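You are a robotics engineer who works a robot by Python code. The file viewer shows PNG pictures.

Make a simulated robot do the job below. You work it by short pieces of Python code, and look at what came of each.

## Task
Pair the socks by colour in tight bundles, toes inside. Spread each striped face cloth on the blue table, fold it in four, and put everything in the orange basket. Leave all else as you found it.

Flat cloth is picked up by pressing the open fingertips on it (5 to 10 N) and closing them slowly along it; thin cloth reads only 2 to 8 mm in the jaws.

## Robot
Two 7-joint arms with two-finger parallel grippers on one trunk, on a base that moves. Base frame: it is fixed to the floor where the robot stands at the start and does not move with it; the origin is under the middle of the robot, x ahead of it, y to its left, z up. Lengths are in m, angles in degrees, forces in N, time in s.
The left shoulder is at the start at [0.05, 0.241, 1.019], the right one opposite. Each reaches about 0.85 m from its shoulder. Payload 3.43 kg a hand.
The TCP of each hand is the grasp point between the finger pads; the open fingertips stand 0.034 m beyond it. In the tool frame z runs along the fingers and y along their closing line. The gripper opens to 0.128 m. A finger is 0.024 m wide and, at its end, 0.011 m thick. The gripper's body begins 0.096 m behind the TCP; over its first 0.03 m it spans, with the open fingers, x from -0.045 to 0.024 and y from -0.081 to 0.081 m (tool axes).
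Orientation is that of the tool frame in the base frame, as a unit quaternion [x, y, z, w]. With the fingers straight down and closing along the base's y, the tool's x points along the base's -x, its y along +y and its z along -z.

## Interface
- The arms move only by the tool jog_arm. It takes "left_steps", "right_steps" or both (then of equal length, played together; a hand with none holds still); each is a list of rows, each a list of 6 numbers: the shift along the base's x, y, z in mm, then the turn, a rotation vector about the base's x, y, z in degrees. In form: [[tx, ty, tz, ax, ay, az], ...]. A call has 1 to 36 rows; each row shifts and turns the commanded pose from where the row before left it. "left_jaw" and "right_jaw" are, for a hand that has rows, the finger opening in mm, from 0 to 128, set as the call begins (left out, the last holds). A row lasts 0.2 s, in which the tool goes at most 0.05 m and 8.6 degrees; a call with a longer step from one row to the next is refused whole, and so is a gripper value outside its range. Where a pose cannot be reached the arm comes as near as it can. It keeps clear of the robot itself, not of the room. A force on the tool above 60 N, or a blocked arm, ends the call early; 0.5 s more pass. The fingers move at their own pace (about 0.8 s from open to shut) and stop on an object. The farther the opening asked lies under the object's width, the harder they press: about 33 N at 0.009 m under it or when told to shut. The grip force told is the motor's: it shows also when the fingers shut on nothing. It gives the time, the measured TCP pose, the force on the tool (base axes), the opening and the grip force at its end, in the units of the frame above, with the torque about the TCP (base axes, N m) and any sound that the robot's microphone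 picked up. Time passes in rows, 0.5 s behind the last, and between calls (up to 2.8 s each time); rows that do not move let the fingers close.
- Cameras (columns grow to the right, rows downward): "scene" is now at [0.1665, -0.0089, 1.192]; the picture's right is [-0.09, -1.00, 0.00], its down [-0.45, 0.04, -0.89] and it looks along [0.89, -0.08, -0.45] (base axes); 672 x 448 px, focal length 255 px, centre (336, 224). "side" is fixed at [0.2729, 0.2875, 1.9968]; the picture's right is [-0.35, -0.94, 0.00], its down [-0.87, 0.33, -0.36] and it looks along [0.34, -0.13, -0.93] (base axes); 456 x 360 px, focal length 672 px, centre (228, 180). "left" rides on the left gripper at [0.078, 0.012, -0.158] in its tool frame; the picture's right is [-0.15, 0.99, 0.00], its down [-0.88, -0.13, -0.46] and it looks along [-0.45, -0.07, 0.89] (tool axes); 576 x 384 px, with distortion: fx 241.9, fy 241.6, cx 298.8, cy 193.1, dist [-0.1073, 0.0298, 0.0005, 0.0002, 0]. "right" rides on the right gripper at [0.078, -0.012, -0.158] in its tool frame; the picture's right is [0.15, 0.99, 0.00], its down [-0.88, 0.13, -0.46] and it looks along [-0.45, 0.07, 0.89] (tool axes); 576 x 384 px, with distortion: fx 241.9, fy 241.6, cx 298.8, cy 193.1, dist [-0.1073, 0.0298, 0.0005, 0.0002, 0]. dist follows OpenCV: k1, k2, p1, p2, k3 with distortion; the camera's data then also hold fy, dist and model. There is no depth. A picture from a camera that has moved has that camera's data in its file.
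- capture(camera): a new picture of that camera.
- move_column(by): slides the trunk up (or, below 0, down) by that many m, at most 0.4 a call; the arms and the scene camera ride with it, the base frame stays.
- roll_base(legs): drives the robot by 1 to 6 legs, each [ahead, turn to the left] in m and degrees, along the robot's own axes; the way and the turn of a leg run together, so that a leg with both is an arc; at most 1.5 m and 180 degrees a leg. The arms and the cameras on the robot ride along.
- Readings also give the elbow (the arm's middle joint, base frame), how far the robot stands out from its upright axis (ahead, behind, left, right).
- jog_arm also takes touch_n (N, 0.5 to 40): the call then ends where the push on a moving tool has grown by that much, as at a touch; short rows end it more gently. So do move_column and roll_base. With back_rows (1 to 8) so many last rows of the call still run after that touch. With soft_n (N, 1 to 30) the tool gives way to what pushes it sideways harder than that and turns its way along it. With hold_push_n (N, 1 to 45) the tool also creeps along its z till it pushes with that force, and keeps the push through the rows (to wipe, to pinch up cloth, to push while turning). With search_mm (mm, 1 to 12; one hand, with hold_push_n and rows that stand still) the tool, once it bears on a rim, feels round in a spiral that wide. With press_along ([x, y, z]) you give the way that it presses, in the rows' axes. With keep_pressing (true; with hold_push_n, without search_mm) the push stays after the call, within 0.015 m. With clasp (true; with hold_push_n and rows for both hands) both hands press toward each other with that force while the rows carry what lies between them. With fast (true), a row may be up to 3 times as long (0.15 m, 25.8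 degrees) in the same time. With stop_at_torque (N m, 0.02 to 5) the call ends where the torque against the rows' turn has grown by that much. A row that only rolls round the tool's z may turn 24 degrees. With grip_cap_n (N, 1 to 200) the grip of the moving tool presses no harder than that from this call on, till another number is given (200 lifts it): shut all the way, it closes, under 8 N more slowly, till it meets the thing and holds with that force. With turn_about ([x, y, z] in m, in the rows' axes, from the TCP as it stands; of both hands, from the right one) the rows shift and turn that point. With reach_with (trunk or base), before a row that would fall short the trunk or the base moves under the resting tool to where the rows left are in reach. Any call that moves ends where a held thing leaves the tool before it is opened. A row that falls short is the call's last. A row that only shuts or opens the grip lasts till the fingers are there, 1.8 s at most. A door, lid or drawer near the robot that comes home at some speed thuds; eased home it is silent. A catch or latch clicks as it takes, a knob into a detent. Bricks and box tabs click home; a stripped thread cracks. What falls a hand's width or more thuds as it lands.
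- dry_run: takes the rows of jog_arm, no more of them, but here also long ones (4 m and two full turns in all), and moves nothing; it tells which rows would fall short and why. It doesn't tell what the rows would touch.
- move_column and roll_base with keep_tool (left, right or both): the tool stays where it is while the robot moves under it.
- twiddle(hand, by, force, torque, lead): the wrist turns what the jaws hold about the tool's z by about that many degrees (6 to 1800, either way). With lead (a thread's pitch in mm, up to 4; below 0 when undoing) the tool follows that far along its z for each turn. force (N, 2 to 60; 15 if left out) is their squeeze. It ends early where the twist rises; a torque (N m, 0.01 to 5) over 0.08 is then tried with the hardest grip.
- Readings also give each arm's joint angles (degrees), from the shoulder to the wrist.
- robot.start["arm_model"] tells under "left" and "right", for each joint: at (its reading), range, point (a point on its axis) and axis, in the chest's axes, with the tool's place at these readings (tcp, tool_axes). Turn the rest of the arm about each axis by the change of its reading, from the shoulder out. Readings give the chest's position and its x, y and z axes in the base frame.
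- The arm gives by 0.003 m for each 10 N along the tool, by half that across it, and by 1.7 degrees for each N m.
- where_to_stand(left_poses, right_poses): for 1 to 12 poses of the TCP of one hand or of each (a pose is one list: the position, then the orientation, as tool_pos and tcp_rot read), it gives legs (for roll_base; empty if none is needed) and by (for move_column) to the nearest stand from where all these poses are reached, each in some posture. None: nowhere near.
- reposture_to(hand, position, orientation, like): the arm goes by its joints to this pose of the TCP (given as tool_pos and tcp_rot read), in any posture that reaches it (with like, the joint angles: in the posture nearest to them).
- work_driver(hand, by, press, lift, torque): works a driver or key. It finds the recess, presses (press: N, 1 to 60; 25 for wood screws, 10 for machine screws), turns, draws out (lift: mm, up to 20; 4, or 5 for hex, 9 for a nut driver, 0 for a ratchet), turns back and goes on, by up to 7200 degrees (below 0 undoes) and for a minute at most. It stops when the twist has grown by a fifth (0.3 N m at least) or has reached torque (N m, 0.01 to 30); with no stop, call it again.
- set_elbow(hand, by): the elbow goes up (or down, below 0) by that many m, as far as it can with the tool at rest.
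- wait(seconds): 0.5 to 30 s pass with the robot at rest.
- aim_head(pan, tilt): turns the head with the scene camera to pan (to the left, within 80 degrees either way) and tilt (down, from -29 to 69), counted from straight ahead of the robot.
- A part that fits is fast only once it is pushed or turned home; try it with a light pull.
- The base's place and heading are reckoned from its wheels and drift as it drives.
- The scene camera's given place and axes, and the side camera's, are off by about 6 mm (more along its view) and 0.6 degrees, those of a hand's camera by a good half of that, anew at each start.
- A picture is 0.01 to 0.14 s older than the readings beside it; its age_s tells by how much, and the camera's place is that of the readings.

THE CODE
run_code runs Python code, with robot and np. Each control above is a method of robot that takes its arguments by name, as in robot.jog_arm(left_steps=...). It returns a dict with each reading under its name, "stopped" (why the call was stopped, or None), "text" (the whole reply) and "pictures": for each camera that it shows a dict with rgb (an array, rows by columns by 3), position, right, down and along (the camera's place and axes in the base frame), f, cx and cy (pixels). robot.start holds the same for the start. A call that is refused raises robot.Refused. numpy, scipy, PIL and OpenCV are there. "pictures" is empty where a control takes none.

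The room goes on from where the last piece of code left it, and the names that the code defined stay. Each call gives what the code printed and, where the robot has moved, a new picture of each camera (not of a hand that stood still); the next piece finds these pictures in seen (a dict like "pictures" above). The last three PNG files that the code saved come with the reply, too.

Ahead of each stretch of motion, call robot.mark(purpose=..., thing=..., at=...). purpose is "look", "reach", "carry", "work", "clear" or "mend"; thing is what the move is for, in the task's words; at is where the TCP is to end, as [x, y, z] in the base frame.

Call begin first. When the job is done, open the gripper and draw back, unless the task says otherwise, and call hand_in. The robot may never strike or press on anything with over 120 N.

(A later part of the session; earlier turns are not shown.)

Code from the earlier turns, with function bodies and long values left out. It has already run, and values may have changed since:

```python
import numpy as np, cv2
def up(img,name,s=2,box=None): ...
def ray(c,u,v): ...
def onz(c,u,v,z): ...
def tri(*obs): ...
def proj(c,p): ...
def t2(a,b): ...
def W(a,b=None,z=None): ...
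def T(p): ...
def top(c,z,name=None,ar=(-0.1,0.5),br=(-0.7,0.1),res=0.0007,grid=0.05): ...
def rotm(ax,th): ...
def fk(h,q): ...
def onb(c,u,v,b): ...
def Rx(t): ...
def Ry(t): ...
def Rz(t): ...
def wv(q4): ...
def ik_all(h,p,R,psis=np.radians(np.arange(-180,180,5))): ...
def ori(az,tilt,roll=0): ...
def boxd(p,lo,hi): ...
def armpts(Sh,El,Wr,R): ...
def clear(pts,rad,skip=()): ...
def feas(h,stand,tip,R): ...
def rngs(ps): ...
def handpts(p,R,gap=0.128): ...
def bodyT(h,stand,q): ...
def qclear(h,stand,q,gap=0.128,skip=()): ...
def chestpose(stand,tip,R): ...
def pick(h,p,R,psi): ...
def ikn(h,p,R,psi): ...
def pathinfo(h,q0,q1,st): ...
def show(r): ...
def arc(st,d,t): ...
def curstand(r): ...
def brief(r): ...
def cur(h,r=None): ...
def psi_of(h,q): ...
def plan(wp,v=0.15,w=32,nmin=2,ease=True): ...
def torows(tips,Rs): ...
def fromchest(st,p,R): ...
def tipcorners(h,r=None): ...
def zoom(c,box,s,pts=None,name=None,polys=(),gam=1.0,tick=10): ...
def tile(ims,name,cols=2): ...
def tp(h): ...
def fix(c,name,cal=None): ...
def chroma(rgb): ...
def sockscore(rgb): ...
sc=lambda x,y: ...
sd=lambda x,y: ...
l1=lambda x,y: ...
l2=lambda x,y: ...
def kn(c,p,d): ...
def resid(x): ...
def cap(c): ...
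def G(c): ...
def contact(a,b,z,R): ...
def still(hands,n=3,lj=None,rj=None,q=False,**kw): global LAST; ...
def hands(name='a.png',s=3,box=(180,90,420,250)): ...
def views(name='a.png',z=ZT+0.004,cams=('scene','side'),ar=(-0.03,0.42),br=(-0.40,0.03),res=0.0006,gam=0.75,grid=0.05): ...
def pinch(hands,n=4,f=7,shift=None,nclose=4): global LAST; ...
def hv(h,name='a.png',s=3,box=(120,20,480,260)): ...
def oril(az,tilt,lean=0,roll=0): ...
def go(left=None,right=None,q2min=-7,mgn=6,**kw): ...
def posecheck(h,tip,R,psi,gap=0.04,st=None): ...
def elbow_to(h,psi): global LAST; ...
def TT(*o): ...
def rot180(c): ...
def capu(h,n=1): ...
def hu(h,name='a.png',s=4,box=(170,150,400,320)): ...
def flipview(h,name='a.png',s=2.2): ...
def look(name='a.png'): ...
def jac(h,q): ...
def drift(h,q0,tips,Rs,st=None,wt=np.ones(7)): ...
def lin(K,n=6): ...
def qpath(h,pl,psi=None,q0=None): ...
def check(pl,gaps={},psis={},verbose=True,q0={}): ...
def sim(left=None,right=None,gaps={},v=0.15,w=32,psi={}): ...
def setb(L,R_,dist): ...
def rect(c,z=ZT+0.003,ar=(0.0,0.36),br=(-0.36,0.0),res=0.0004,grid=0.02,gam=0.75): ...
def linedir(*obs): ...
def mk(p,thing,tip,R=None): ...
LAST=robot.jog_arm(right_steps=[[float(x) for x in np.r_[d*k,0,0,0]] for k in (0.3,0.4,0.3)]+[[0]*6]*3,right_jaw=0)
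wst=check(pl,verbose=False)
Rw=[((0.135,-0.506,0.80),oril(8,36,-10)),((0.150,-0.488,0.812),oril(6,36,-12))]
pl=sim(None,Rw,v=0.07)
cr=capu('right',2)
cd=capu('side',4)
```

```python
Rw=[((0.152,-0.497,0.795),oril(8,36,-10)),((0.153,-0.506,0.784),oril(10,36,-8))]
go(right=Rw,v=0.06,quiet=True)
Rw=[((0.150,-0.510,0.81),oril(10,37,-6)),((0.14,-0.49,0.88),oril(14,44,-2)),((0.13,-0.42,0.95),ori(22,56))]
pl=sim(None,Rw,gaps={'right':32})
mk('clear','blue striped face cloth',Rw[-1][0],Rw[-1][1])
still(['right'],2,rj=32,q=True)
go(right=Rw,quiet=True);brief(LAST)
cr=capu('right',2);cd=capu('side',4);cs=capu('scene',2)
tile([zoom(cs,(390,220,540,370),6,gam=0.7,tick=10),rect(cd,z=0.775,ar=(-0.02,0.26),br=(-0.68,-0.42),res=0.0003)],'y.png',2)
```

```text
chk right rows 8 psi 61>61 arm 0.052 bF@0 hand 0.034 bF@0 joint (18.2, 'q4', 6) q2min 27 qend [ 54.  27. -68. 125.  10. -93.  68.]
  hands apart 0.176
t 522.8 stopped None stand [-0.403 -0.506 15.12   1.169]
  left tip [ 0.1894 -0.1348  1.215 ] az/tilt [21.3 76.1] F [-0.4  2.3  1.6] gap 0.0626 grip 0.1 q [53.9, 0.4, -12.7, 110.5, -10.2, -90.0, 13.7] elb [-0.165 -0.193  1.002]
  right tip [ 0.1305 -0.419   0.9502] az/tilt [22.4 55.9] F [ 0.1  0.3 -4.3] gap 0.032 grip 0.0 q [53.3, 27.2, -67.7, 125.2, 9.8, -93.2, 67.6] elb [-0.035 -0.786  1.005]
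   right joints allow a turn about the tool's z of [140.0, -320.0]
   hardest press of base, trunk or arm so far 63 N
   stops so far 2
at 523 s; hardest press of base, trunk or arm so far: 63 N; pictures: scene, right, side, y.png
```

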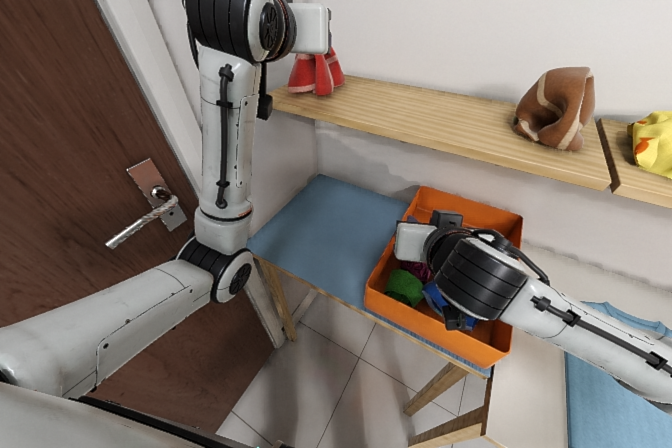

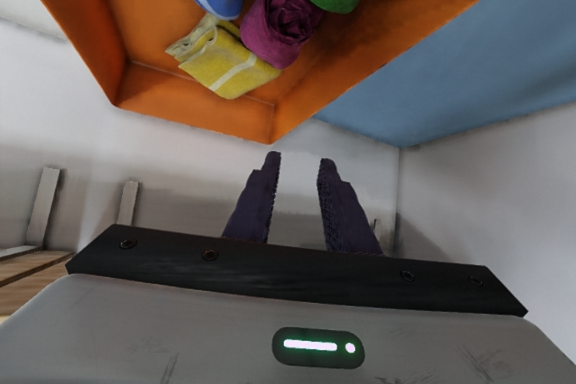

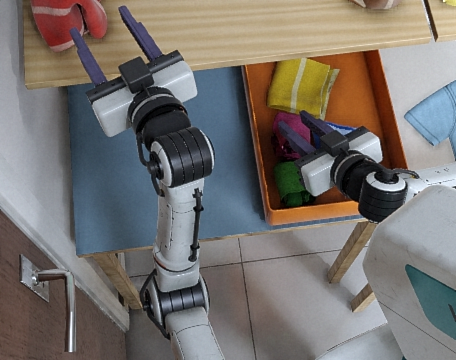

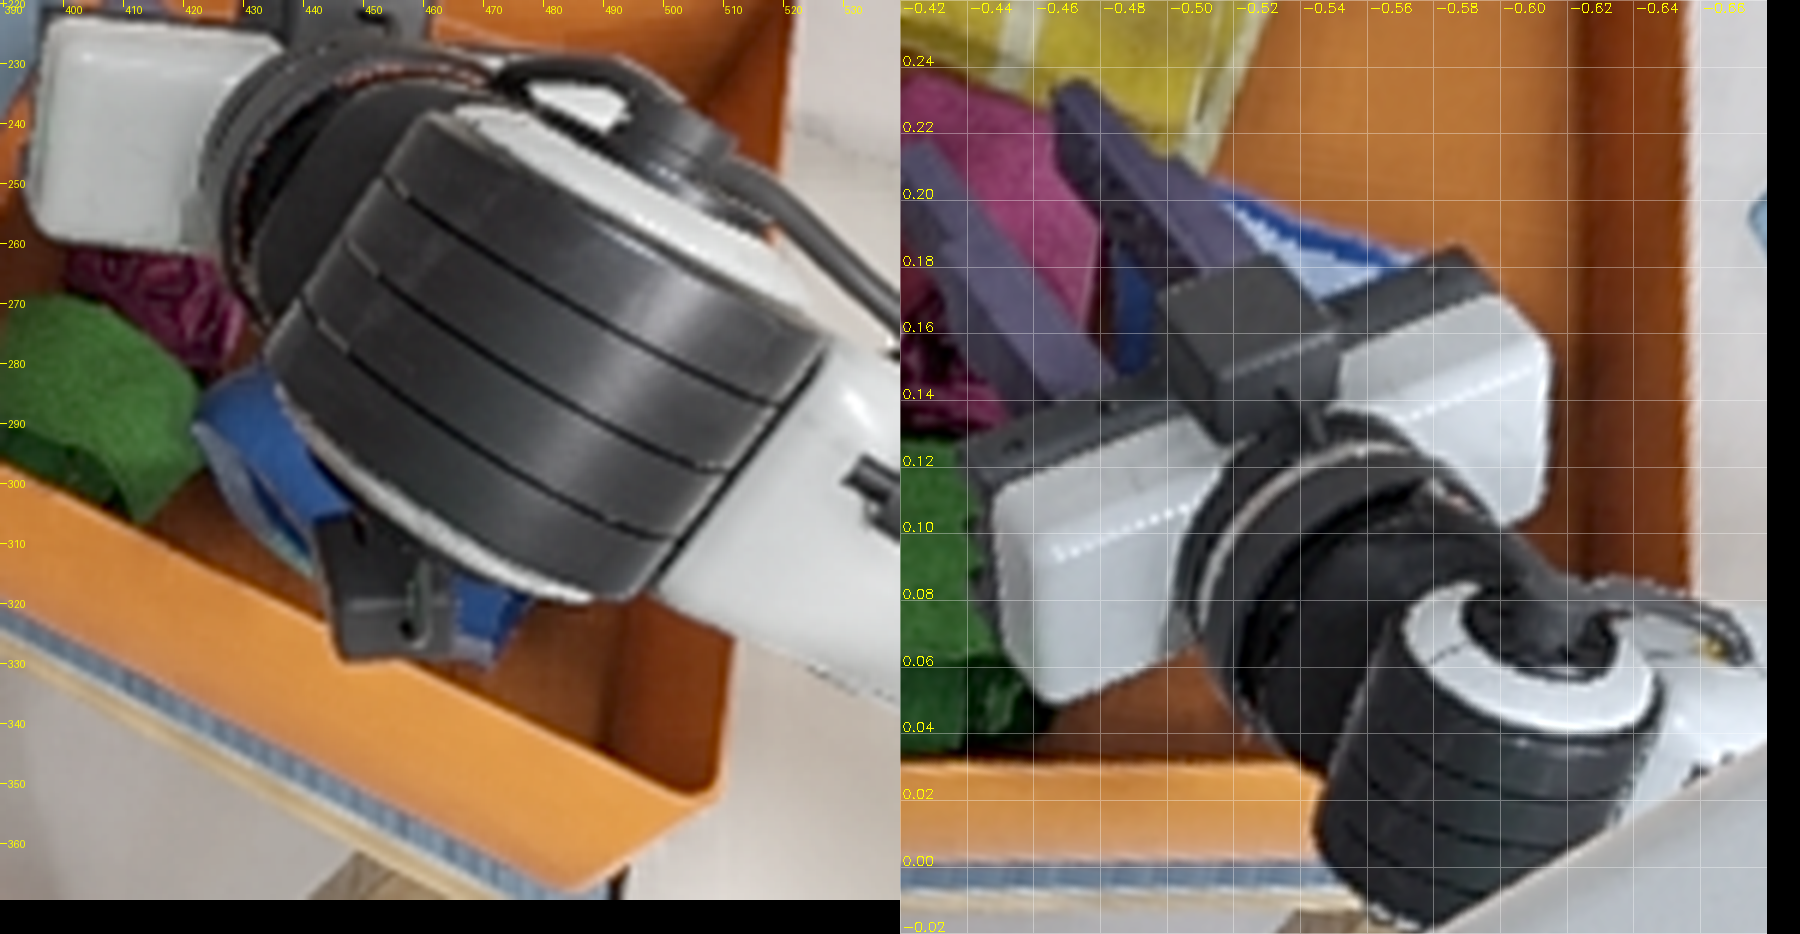

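```python
cl=capu('left',2)
ap,e=TT((cl,271,237),(cs,319.5,37));print(ap,e)
print(T(onz(cl,222,336,1.098)).round(3),T(onz(cl,297,329,1.098)).round(3),T(onz(cl,315,307,1.098)).round(3))
RL=ori(21,55)
tip=ap+np.array([0,0,-0.025])+0.013*np.array([np.cos(np.radians(21)),np.sin(np.radians(21)),0]);print(tip)
Lw=[((0.25,-0.11,1.205),ori(21,65)),(tip,RL)]
go(left=Lw,lj=62,dry=True)
```

```text
[ 0.29   -0.0925  1.1991] [0.0023, 0.0023]
[ 0.244 -0.035  1.098] [ 0.262 -0.117  1.098] [ 0.347 -0.121  1.098]
[ 0.3021 -0.0878  1.1741]
  left q2 min -1.3 margins [ 93.  22. 134.  33. 154.  25. 158.]
  chk left rows 6 psi 11>7 arm 0.061 handle@2 hand 0.055 wall@6 joint (21.7, 'q2', 6) q2min -1 qend [ 77.  -1.  -7.  61.  -3. -84.  11.]
  hands apart 0.176
  dry: every row is in reach
at 523 s; hardest press of base, trunk or arm so far: 63 N; pictures: scene, side
```

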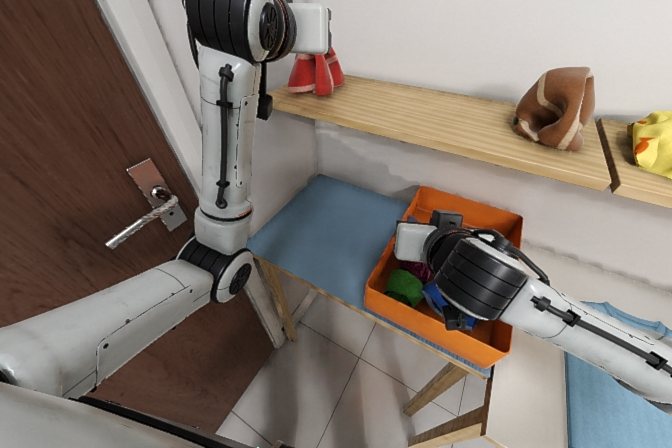

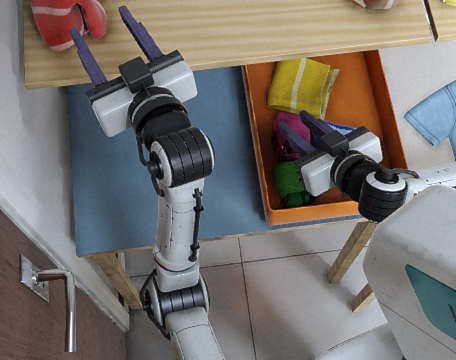

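```python
Lw=[((0.252,-0.108,1.207),ori(21,65)),(tip,RL)]
mk('reach','red striped face cloth',tip,RL)
go(left=Lw,lj=62,v=0.12,quiet=True)
c0=capu('left')
still(['left'],4,lj=0)
cl=capu('left',2)
tile([zoom(c0,(160,130,420,384),3,gam=0.8,tick=20),zoom(cl,(160,130,420,384),3,gam=0.8,tick=20)],'y.png',2)
```

```text
t 528.0 stopped None stand [-0.403 -0.505 15.12   1.169]
  left tip [ 0.3019 -0.0871  1.1745] az/tilt [21.2 55.1] F [-0.4  3.7  1.8] gap 0.0054 grip 31.9 q [77.2, -1.3, -7.0, 61.2, -3.5, -84.0, 10.9] elb [-0.12  -0.189  1.119]
  right tip [ 0.1305 -0.4192  0.9499] az/tilt [22.4 55.9] F [-0.2  0.7 -4.3] gap 0.032 grip 0.0 q [53.2, 27.3, -67.6, 125.3, 9.8, -93.1, 67.6] elb [-0.035 -0.786  1.005]
   left joints allow a turn about the tool's z of [210.0, -140.0]
   hardest press of base, trunk or arm so far 63 N
   stops so far 2
at 528 s; hardest press of base, trunk or arm so far: 63 N; pictures: scene, left, side, y.png
```

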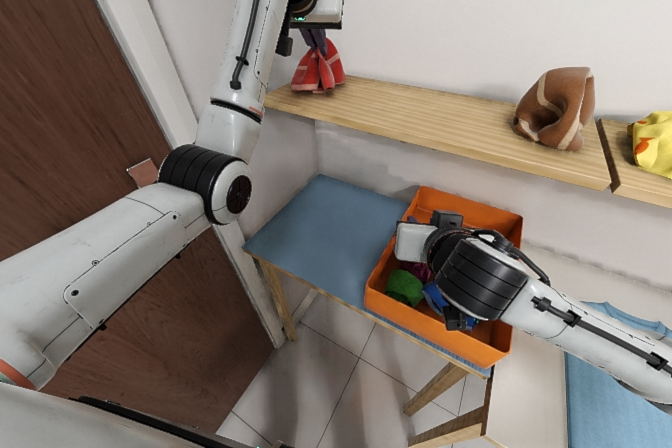

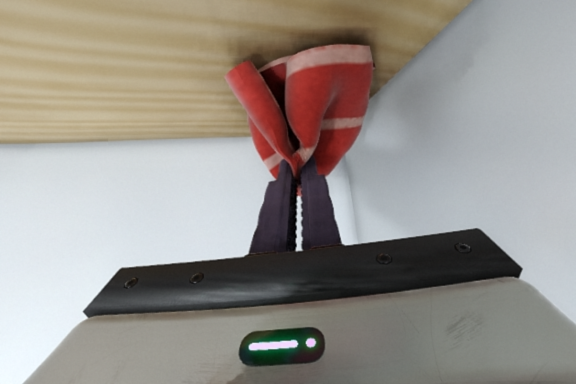

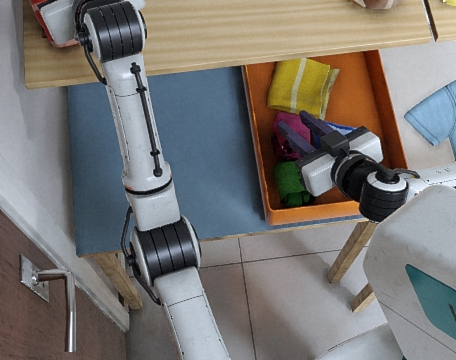

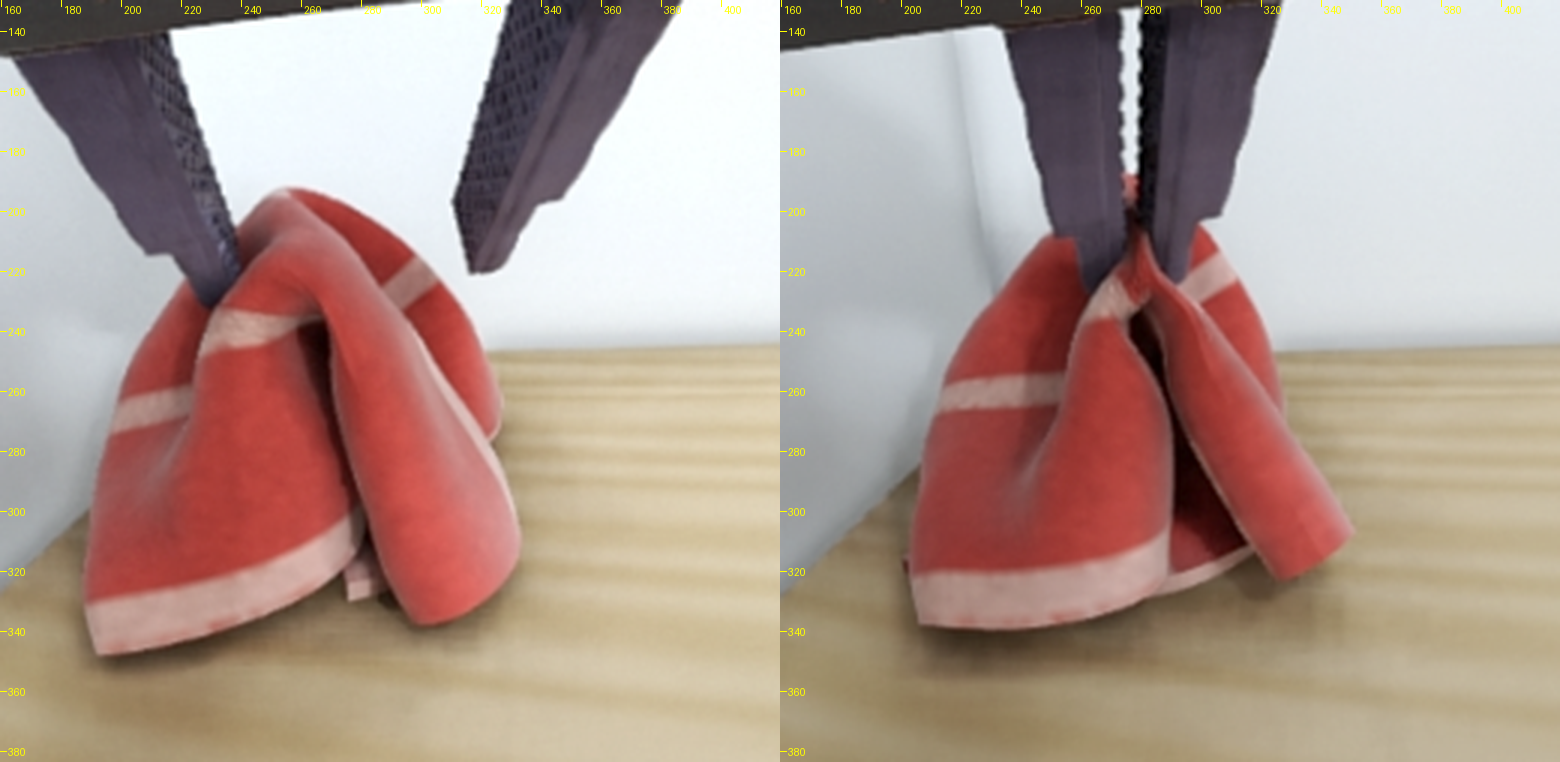

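```python
Lw=[((0.285,-0.098,1.24),ori(21,66)),((0.21,-0.13,1.29),ori(20,79)),((0.118,-0.15,1.265),ori(17,85)),((0.105,-0.15,1.17),ori(14,83)),((0.11,-0.145,1.09),ori(10,76))]
t0,R0_=cur('right')
Rw=[((0.125,-0.41,0.95),ori(24,58)),((0.115,-0.385,0.95),ori(28,61)),((0.10,-0.35,0.945),ori(33,66)),((0.085,-0.315,0.94),ori(38,70)),((0.07,-0.285,0.935),ori(42,73))]
go(left=Lw,right=Rw,rj=46,dry=True);
```

```text
left q2 min -1.3 margins [ 89.  22. 136.   9. 157.  19. 161.]
  chk left rows 16 psi 7>10 arm 0.054 handle@10 hand 0.059 wall@0 joint (8.6, 'q4', 13) q2min -1 qend [ 23.   8.  -5. 133.   6. -79.   7.]
  chk right rows 16 psi 60>59 arm 0.085 bF@16 hand 0.085 bL@13 joint (18.1, 'q4', 4) q2min 19 qend [ 48.  19. -82. 117. -16. -69.  71.]
  hands apart 0.108
  dry: every row is in reach
at 528 s; hardest press of base, trunk or arm so far: 63 N; pictures: scene, side
```

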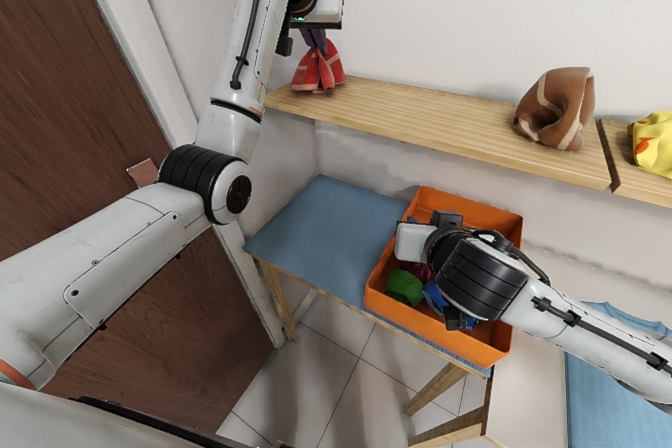

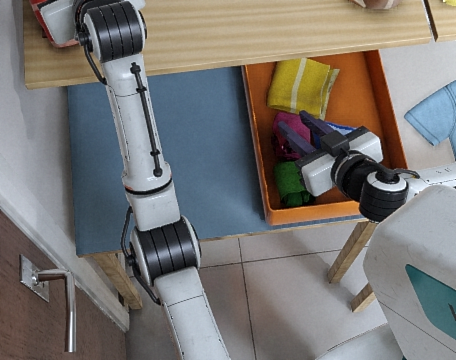

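```python
mk('carry','red striped face cloth',Lw[-1][0],Lw[-1][1])
go(left=Lw,right=Rw,rj=46,hold=2,quiet=True);brief(LAST)
cl=capu('left',2);cr=capu('right',2);cs=capu('scene',2);cd=capu('side',3)
tile([zoom(cr,(130,40,400,300),3.4,gam=0.8,tick=20),zoom(cs,(250,100,370,240),7,gam=0.8,tick=10)],'y.png',2)
rect(cd,z=0.775,ar=(-0.02,0.40),br=(-0.68,-0.34),res=0.0004).save('x.png')
```

```text
t 531.7 stopped None stand [-0.403 -0.506 15.12   1.169]
  left tip [ 0.1095 -0.145   1.0891] az/tilt [ 9.8 75.6] F [-1.   2.7  1.3] gap 0.0054 grip 31.9 q [23.1, 8.0, -4.4, 133.2, 6.6, -79.6, 6.4] elb [-0.294 -0.183  0.894]
  right tip [ 0.07   -0.2856  0.9349] az/tilt [41.7 72.7] F [ 1.   1.  -1.8] gap 0.0459 grip 0.0 q [48.1, 19.0, -81.9, 117.1, -15.5, -70.0, 70.9] elb [-0.054 -0.746  0.971]
   left joints allow a turn about the tool's z of [290.0, -50.0]
   right joints allow a turn about the tool's z of [120.0, -220.0]
   hardest press of base, trunk or arm so far 63 N
   stops so far 2
at 534 s; hardest press of base, trunk or arm so far: 63 N; pictures: scene, right, left, side, y.png, x.png
```

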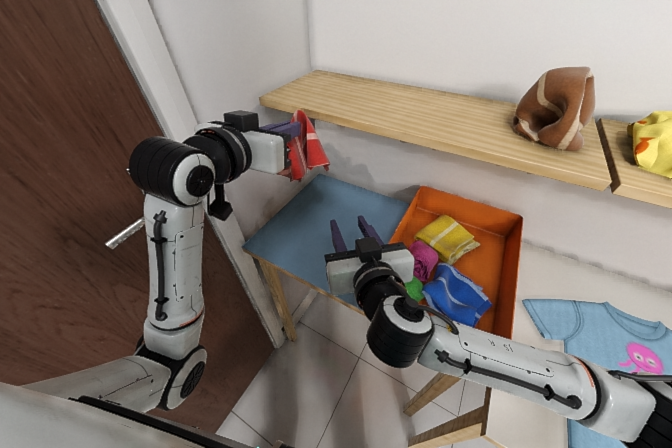

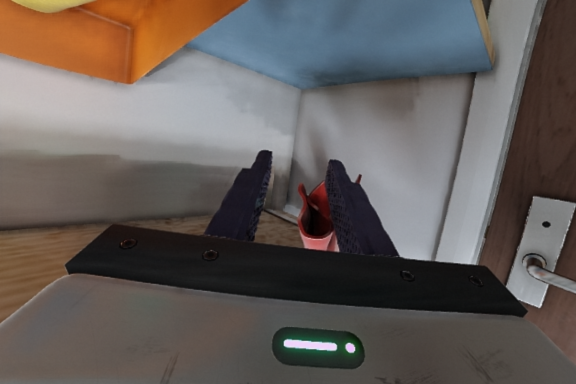

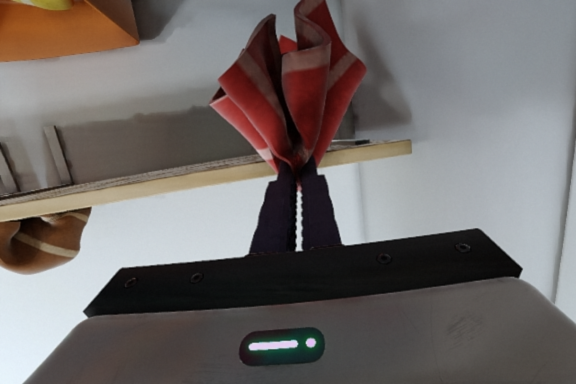

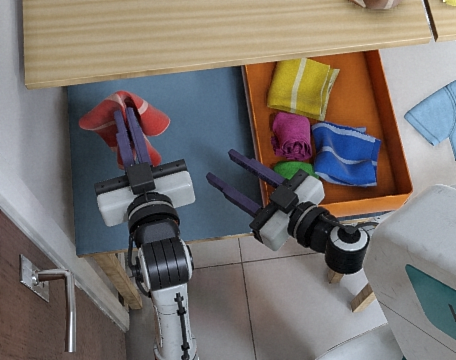

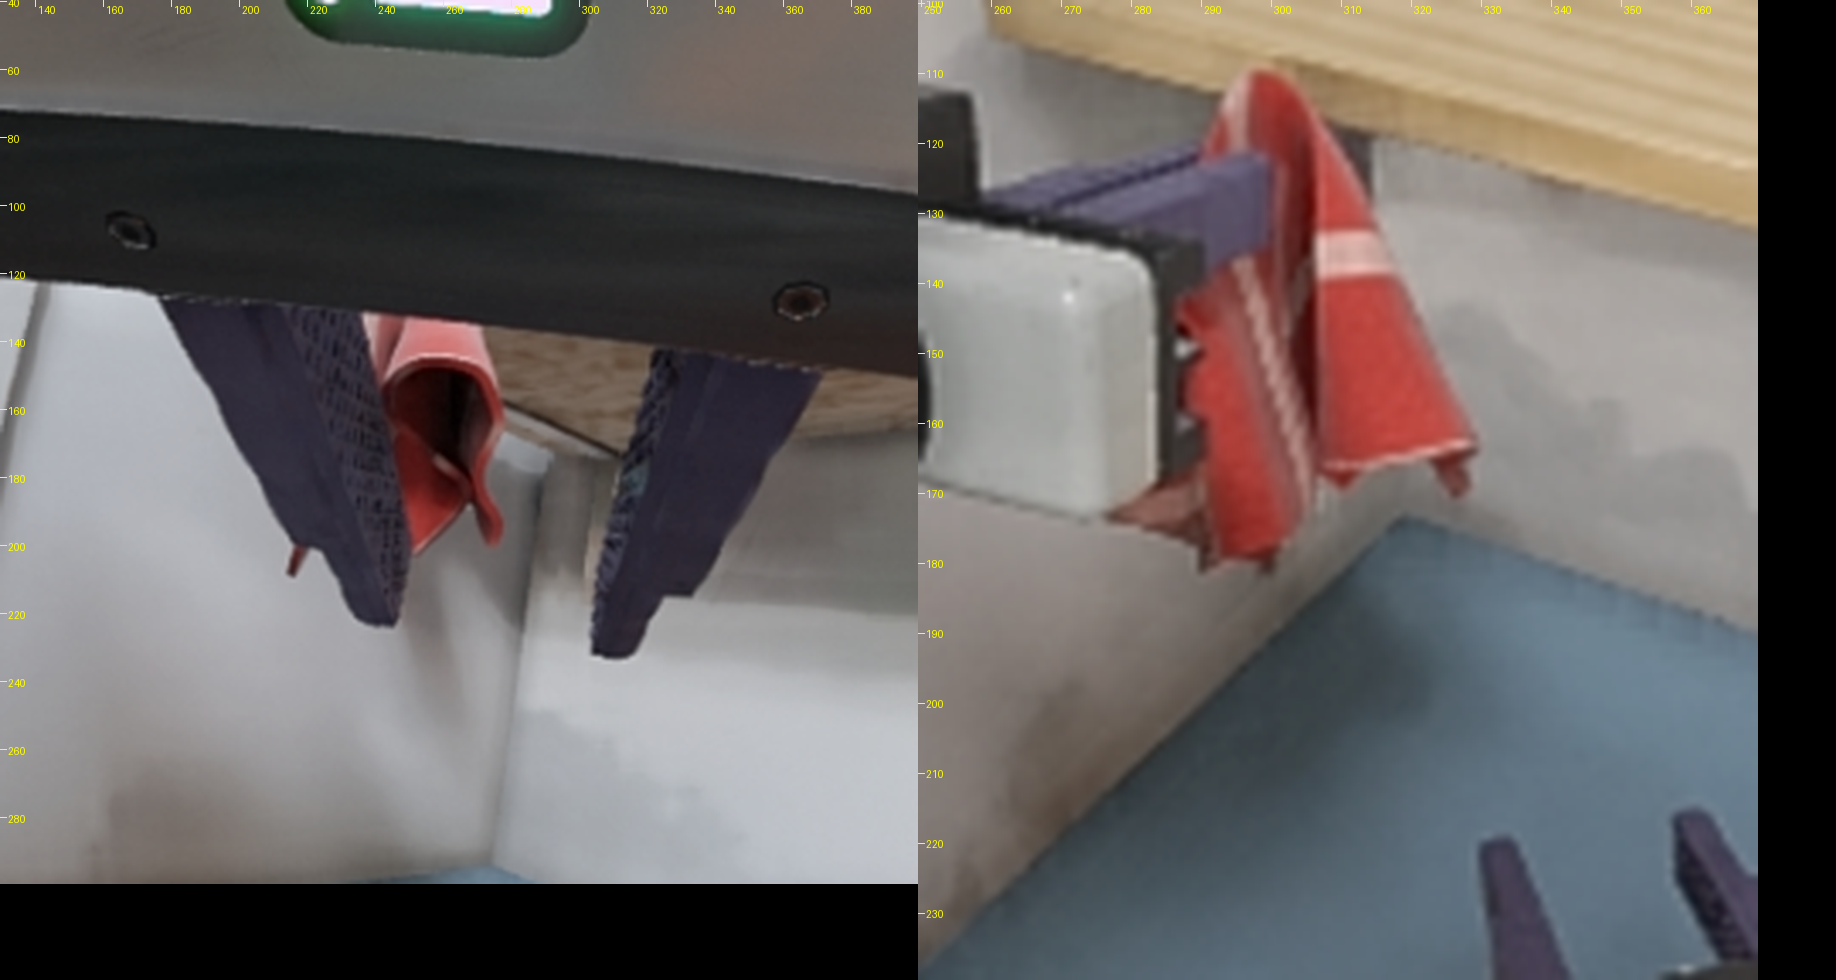

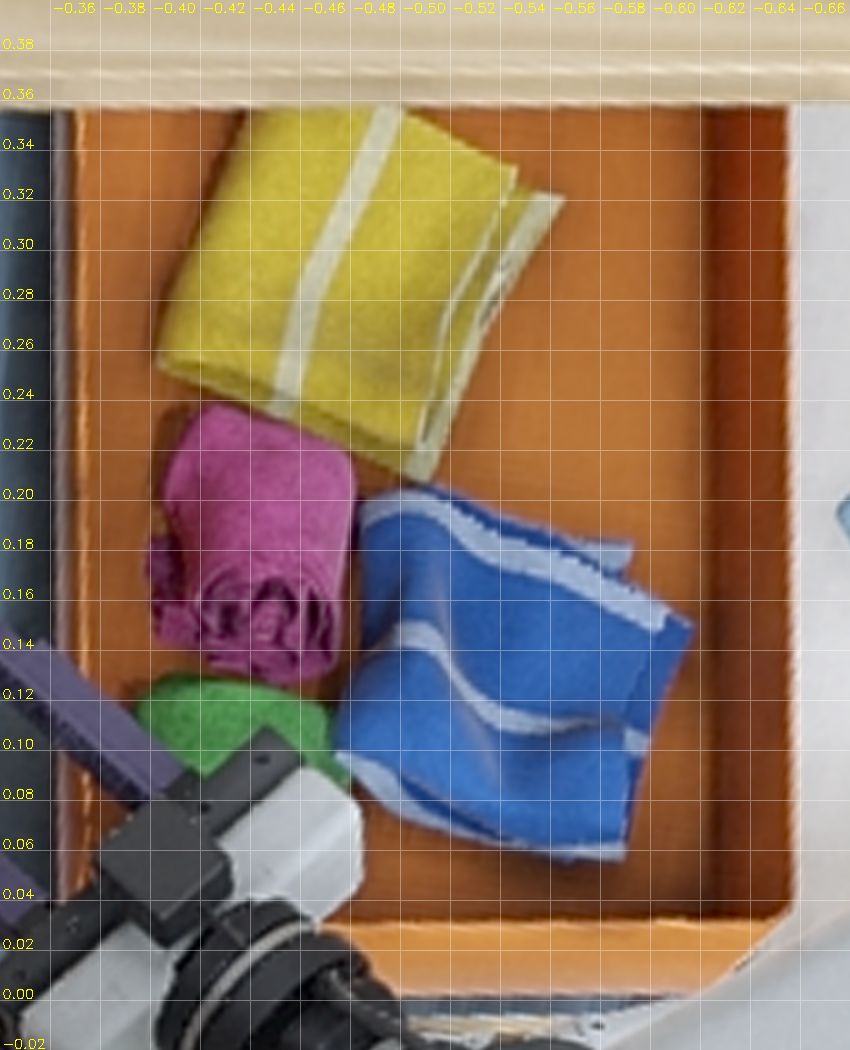

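```python
cl=capu('left',4);cs=capu('scene',4);cr=capu('right',4)
tile([zoom(cl,(190,190,390,384),4.8,gam=0.7,tick=10),zoom(cr,(195,125,295,225),9.3,gam=0.7,tick=10),zoom(cs,(265,105,345,190),11,gam=0.7,tick=10),zoom(cd,(70,80,180,180),8.5,gam=0.8,tick=10)],'y.png',2)
```

```text
at 534 s; hardest press of base, trunk or arm so far: 63 N; pictures: y.png
```

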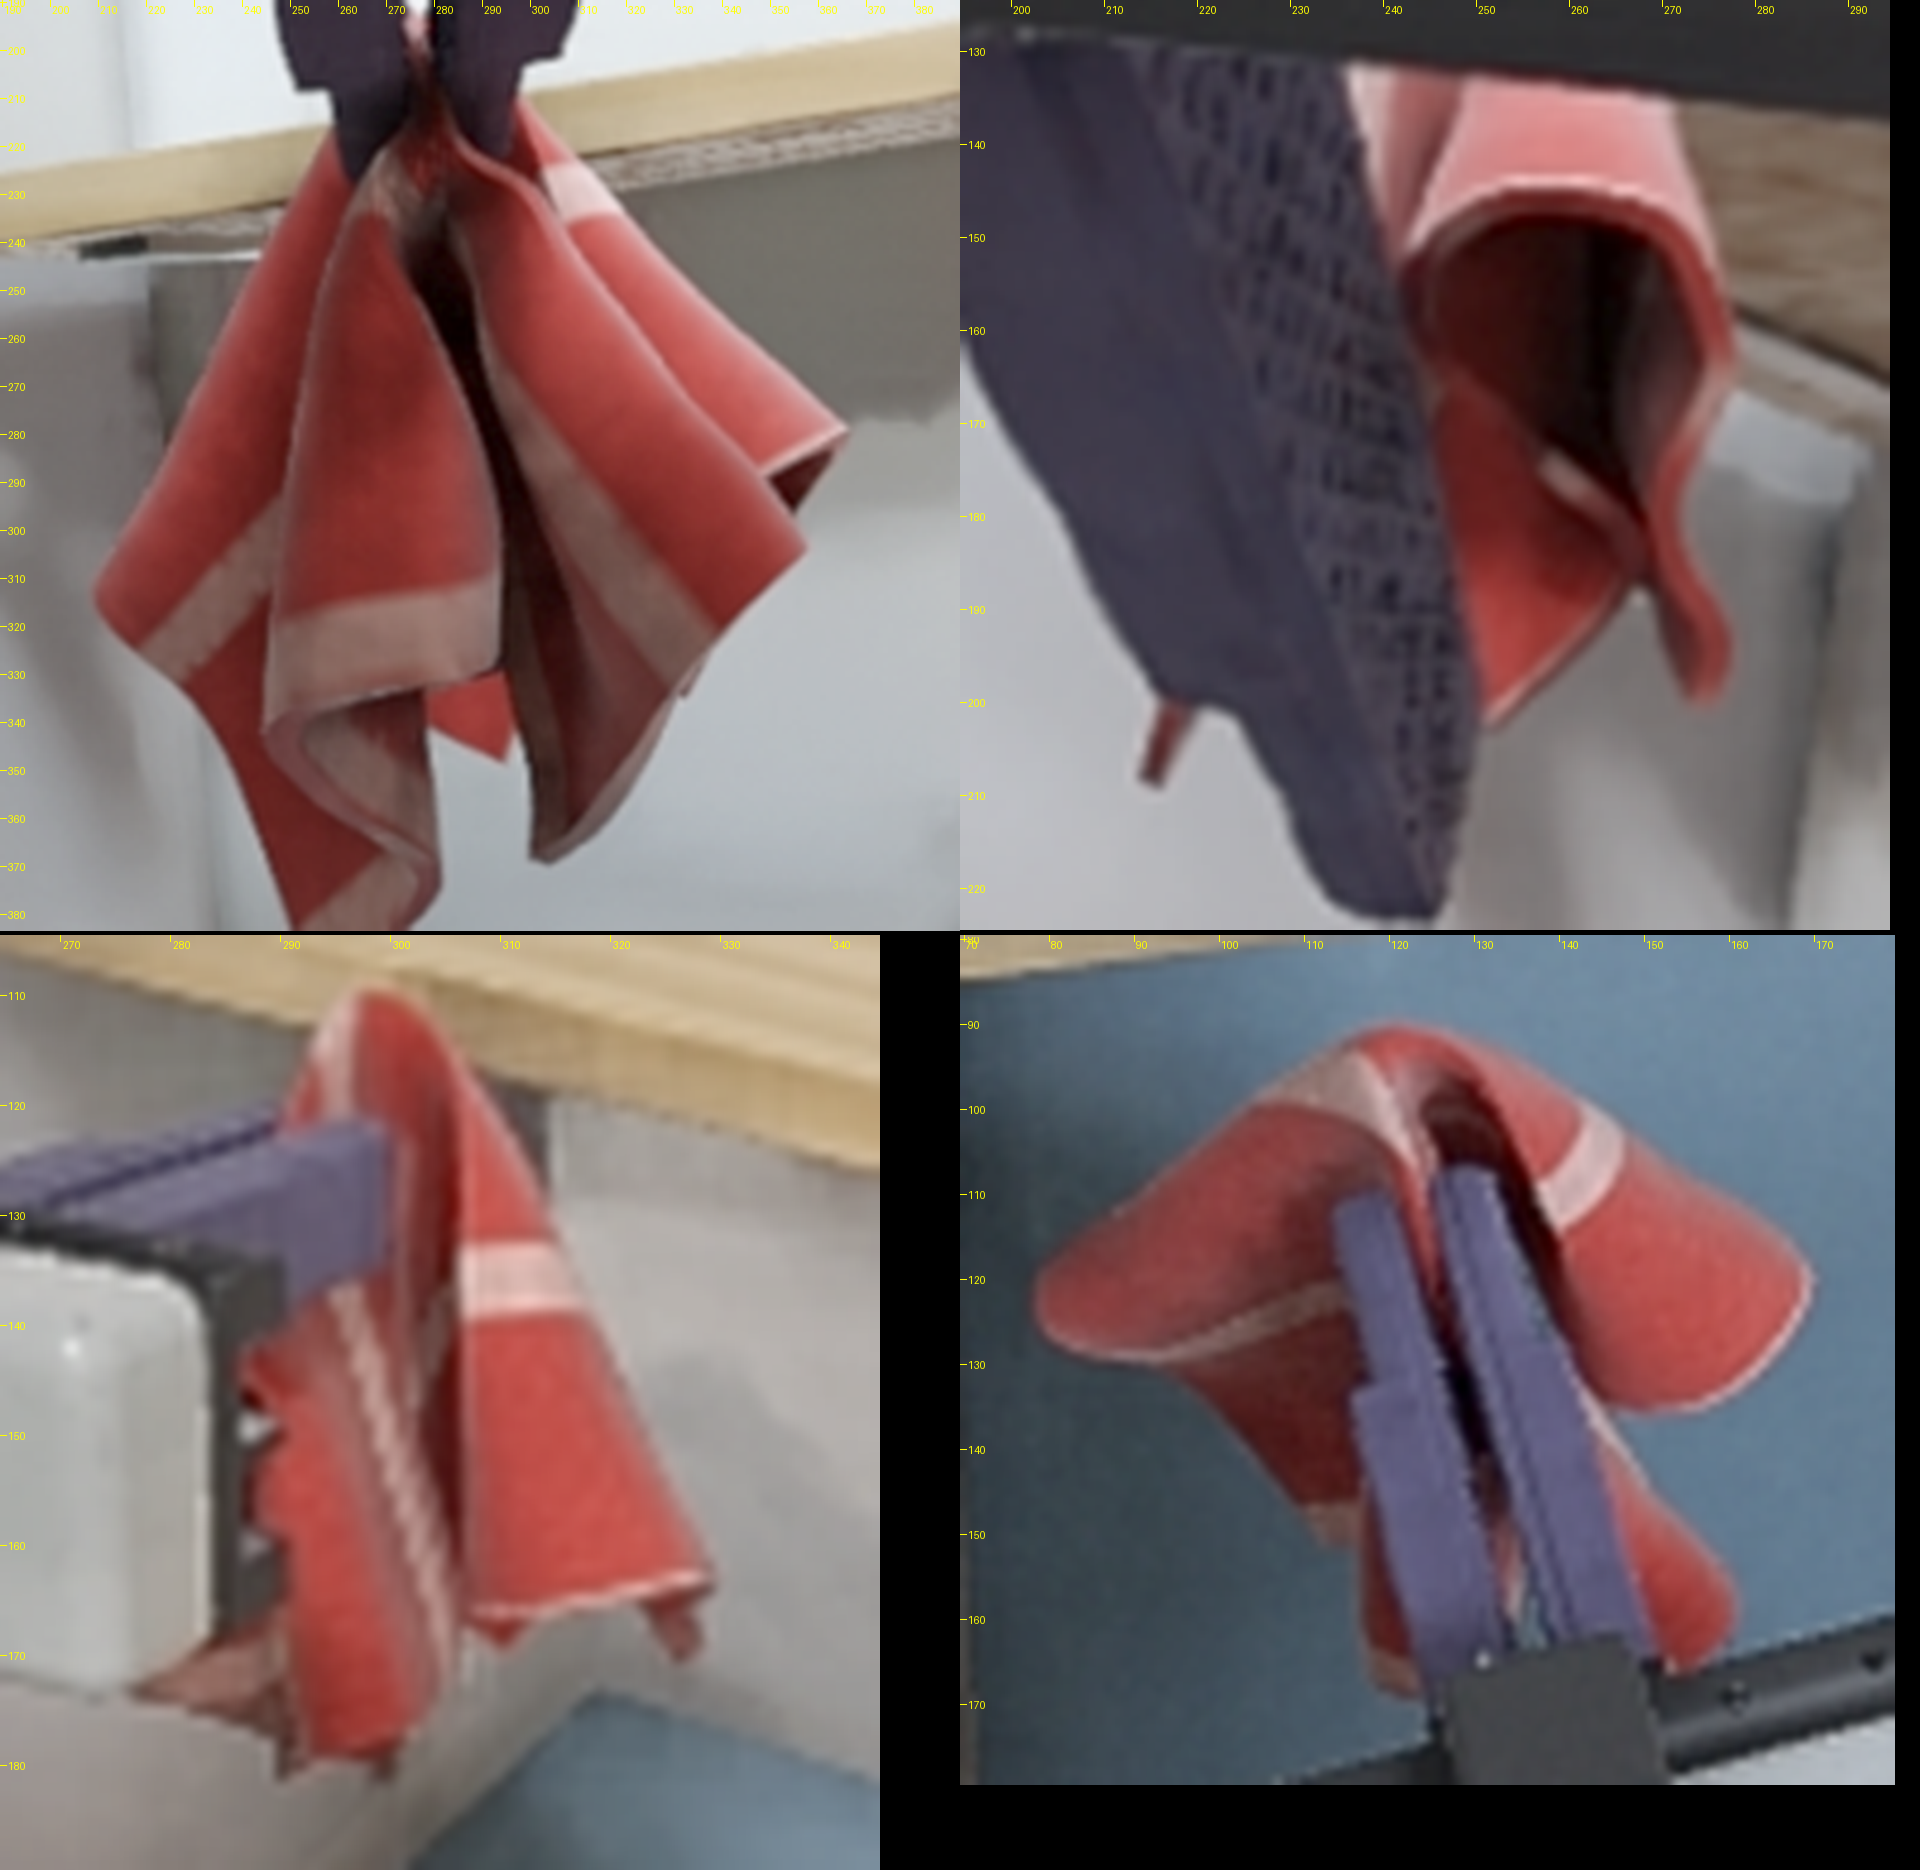

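```python
print('C',TT((cl,332,335),(cs,327,170),(cr,275,200)))
print('D',TT((cl,294,348),(cs,310,169),(cr,251,203)))
print('B',TT((cl,302,369),(cs,299,181)),TT((cl,302,369),(cs,299,181),(cr,215,208)))
print('A',TT((cs,290,181),(cd,112,150)),TT((cs,290,181),(cr,215,208)))
print('lobeR',TT((cl,366,279),(cs,329,163),(cd,169.5,120)))
print('lobeNR',TT((cl,357,303),(cd,160,160)))
print('lobeL',TT((cl,209,314),(cd,78,123)))
```

```text
C (array([ 0.172 , -0.1769,  0.9654]), [0.0004, 0.0003, 0.0005])
D (array([ 0.1618, -0.1363,  0.9597]), [0.0022, 0.001, 0.0022])
B (array([ 0.0987, -0.1494,  0.971 ]), [0.0005, 0.0005]) (array([ 0.109 , -0.1401,  0.9537]), [0.0138, 0.0053, 0.0178])
A (array([ 0.121 , -0.1032,  0.9392]), [0.0003, 0.0003]) (array([ 0.1182, -0.105 ,  0.9413]), [0.0003, 0.0003])
lobeR (array([ 0.1245, -0.2113,  1.0233]), [0.0013, 0.0018, 0.0012])
lobeNR (array([ 0.0554, -0.1893,  1.0249]), [0.0007, 0.0007])
lobeL (array([ 0.1468, -0.0603,  1.0056]), [0.0006, 0.0006])
at 534 s; hardest press of base, trunk or arm so far: 63 N; pictures: none, as the robot has not moved
```

```python
print('P2',TT((cl,245,342),(cs,277,173.5)))
for u in ((280,372),(293,328),(300,340),(318,352),(331,332)):
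    o,d=ray(cl,*u)
    print(u,[ (T(o+d*s).round(3),proj(cs,o+d*s)[0].round(0)) for s in (0.15,0.17,0.19,0.21,0.23)])
```

```text
P2 (array([ 0.0631, -0.1219,  1.0051]), [0.0028, 0.0028])
(280, 372) [(array([ 0.041, -0.144,  0.999]), array([278., 184.])), (array([ 0.058, -0.14 ,  0.99 ]), array([283., 182.])), (array([ 0.076, -0.137,  0.982]), array([287., 180.])), (array([ 0.094, -0.134,  0.973]), array([292., 179.])), (array([ 0.112, -0.13 ,  0.965]), array([296., 178.]))]
(293, 328) [(array([ 0.049, -0.152,  1.017]), array([283., 175.])), (array([ 0.068, -0.15 ,  1.011]), array([288., 173.])), (array([ 0.087, -0.148,  1.005]), array([294., 170.])), (array([ 0.106, -0.146,  0.999]), array([298., 168.])), (array([ 0.125, -0.144,  0.993]), array([303., 166.]))]
(300, 340) [(array([ 0.048, -0.156,  1.011]), array([284., 179.])), (array([ 0.066, -0.154,  1.004]), array([290., 176.])), (array([ 0.085, -0.152,  0.997]), array([295., 174.])), (array([ 0.104, -0.15 ,  0.99 ]), array([300., 172.])), (array([ 0.122, -0.149,  0.983]), array([304., 171.]))]
(318, 352) [(array([ 0.046, -0.164,  1.005]), array([287., 183.])), (array([ 0.064, -0.164,  0.997]), array([293., 181.])), (array([ 0.082, -0.163,  0.989]), array([299., 180.])), (array([ 0.101, -0.163,  0.981]), array([304., 178.])), (array([ 0.119, -0.162,  0.974]), array([309., 177.]))]
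(331, 332) [(array([ 0.049, -0.173,  1.013]), array([291., 180.])), (array([ 0.068, -0.173,  1.006]), array([298., 178.])), (array([ 0.086, -0.174,  1.   ]), array([304., 176.])), (array([ 0.105, -0.174,  0.993]), array([309., 174.])), (array([ 0.124, -0.175,  0.986]), array([314., 173.]))]
at 534 s; hardest press of base, trunk or arm so far: 63 N; pictures: none, as the robot has not moved
```

```python
C=np.array([0.172,-0.177,0.9655]);RR=ori(52,84)
tg=C+[0,0,0.008]+0.016*RR[:,2]
Rw=[(tg-0.095*RR[:,2]+[0,0,-0.012],ori(49,81)),(tg-0.05*RR[:,2],RR)]
sim(None,Rw+[(tg,RR)],gaps={'right':38})
mk('reach','red striped face cloth',tg,RR)
go(right=Rw,rj=38,v=0.12,quiet=True);brief(LAST)
cr=capu('right',2);cs=capu('scene',2);cl=capu('left',2)
tile([zoom(cr,(180,120,360,290),5,gam=0.7,tick=10,pts=[W(C),W(tg)]),zoom(cl,(200,200,440,384),4,gam=0.7,tick=10,pts=[W(C),W(tg)])],'y.png',2)
```

```text
chk right rows 7 psi 59>62 arm 0.081 bF@5 hand 0.036 bL@5 joint (26.9, 'q4', 0) q2min 7 qend [ 57.   7. -77.  79. -20. -32.  78.]
  hands apart 0.076
t 535.7 stopped None stand [-0.403 -0.506 15.12   1.169]
  left tip [ 0.1096 -0.145   1.0897] az/tilt [ 9.7 75.6] F [-0.7  2.6  2.7] gap 0.0054 grip 32.1 q [23.1, 8.0, -4.4, 133.3, 6.6, -79.6, 6.4] elb [-0.294 -0.183  0.894]
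  right tip [ 0.152  -0.2035  0.9772] az/tilt [52.3 84.2] F [-0.5  1.3 -2.9] gap 0.0381 grip 0.0 q [55.2, 14.5, -78.4, 93.2, -20.0, -38.0, 77.6] elb [-0.033 -0.716  0.998]
   right joints allow a turn about the tool's z of [140.0, -320.0]
   hardest press of base, trunk or arm so far 63 N
   stops so far 2
at 536 s; hardest press of base, trunk or arm so far: 63 N; pictures: scene, right, side, y.png
```

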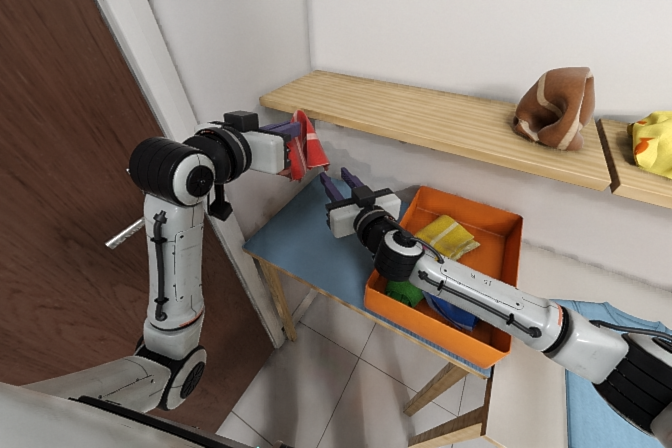

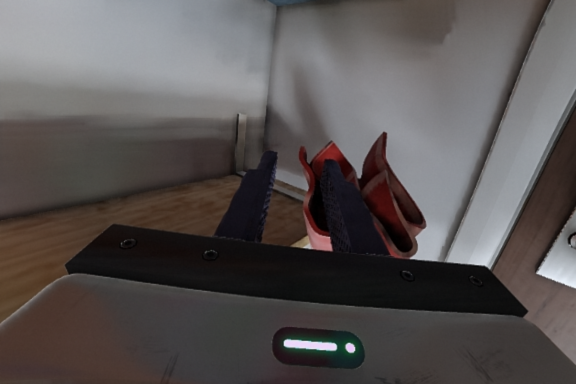

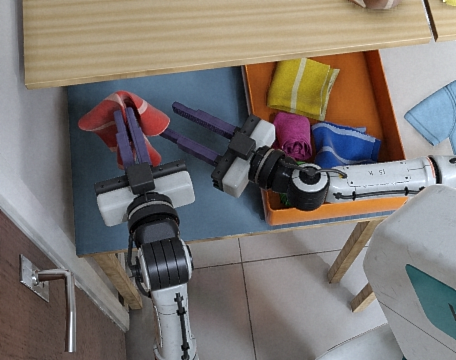

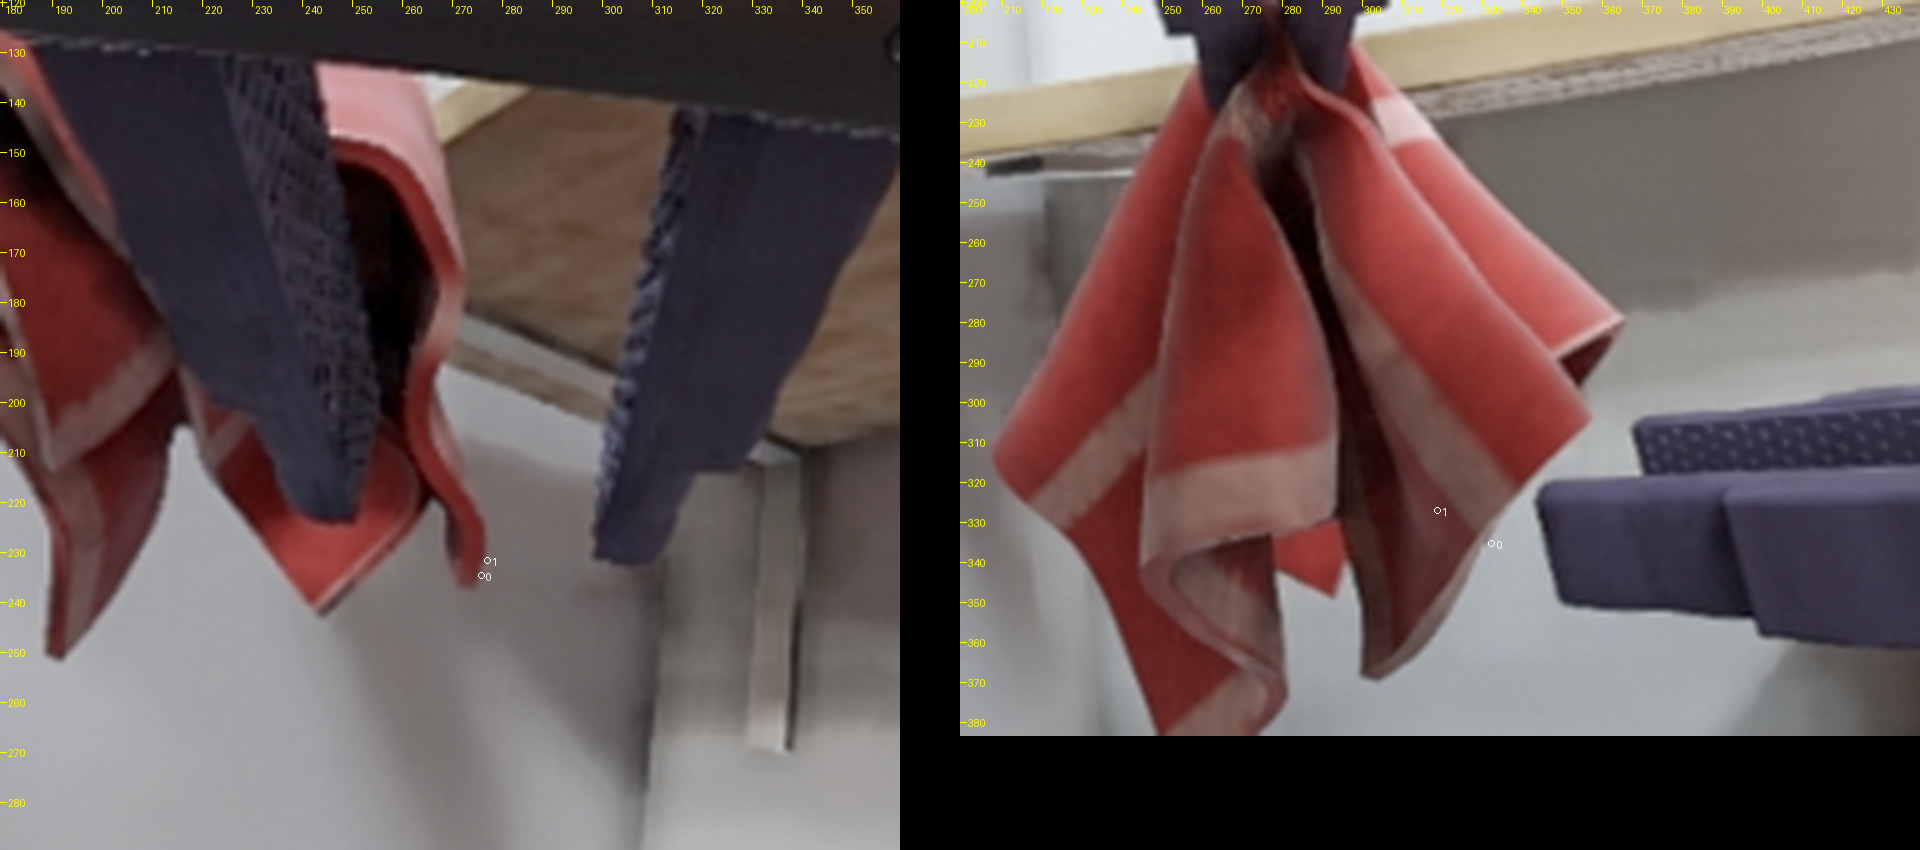

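```python
cr_prev=cr
C2,e=TT((cr,273.5,237),(cs,327,170));print(C2,e)
tg=C2+[0,0,0.004]+0.012*RR[:,2]
go(right=[(tg,RR)],rj=30,v=0.07,quiet=True);brief(LAST)
cr=capu('right',3);cs=capu('scene',3);cl=capu('left',3)
tile([zoom(cr,(200,150,340,270),6.5,gam=0.7,tick=10,pts=[W(C2)]),zoom(cl,(260,280,400,384),7,gam=0.7,tick=10,pts=[W(C2)])],'y.png',2)
```

```text
[ 0.1726 -0.1753  0.9639] [0.0015, 0.0015]
t 537.5 stopped None stand [-0.403 -0.505 15.12   1.169]
  left tip [ 0.1096 -0.1448  1.0897] az/tilt [ 9.7 75.6] F [-0.7  2.7  2.7] gap 0.0054 grip 31.3 q [23.1, 8.0, -4.3, 133.2, 6.6, -79.6, 6.4] elb [-0.294 -0.183  0.894]
  right tip [ 0.1789 -0.1658  0.9661] az/tilt [51.8 84.1] F [-0.2  0.5 -1.6] gap 0.0299 grip 0.1 q [55.9, 6.6, -76.9, 79.4, -21.9, -32.5, 78.3] elb [-0.037 -0.674  0.999]
   right joints allow a turn about the tool's z of [140.0, -330.0]
   hardest press of base, trunk or arm so far 63 N
   stops so far 2
at 538 s; hardest press of base, trunk or arm so far: 63 N; pictures: scene, right, side, y.png
```

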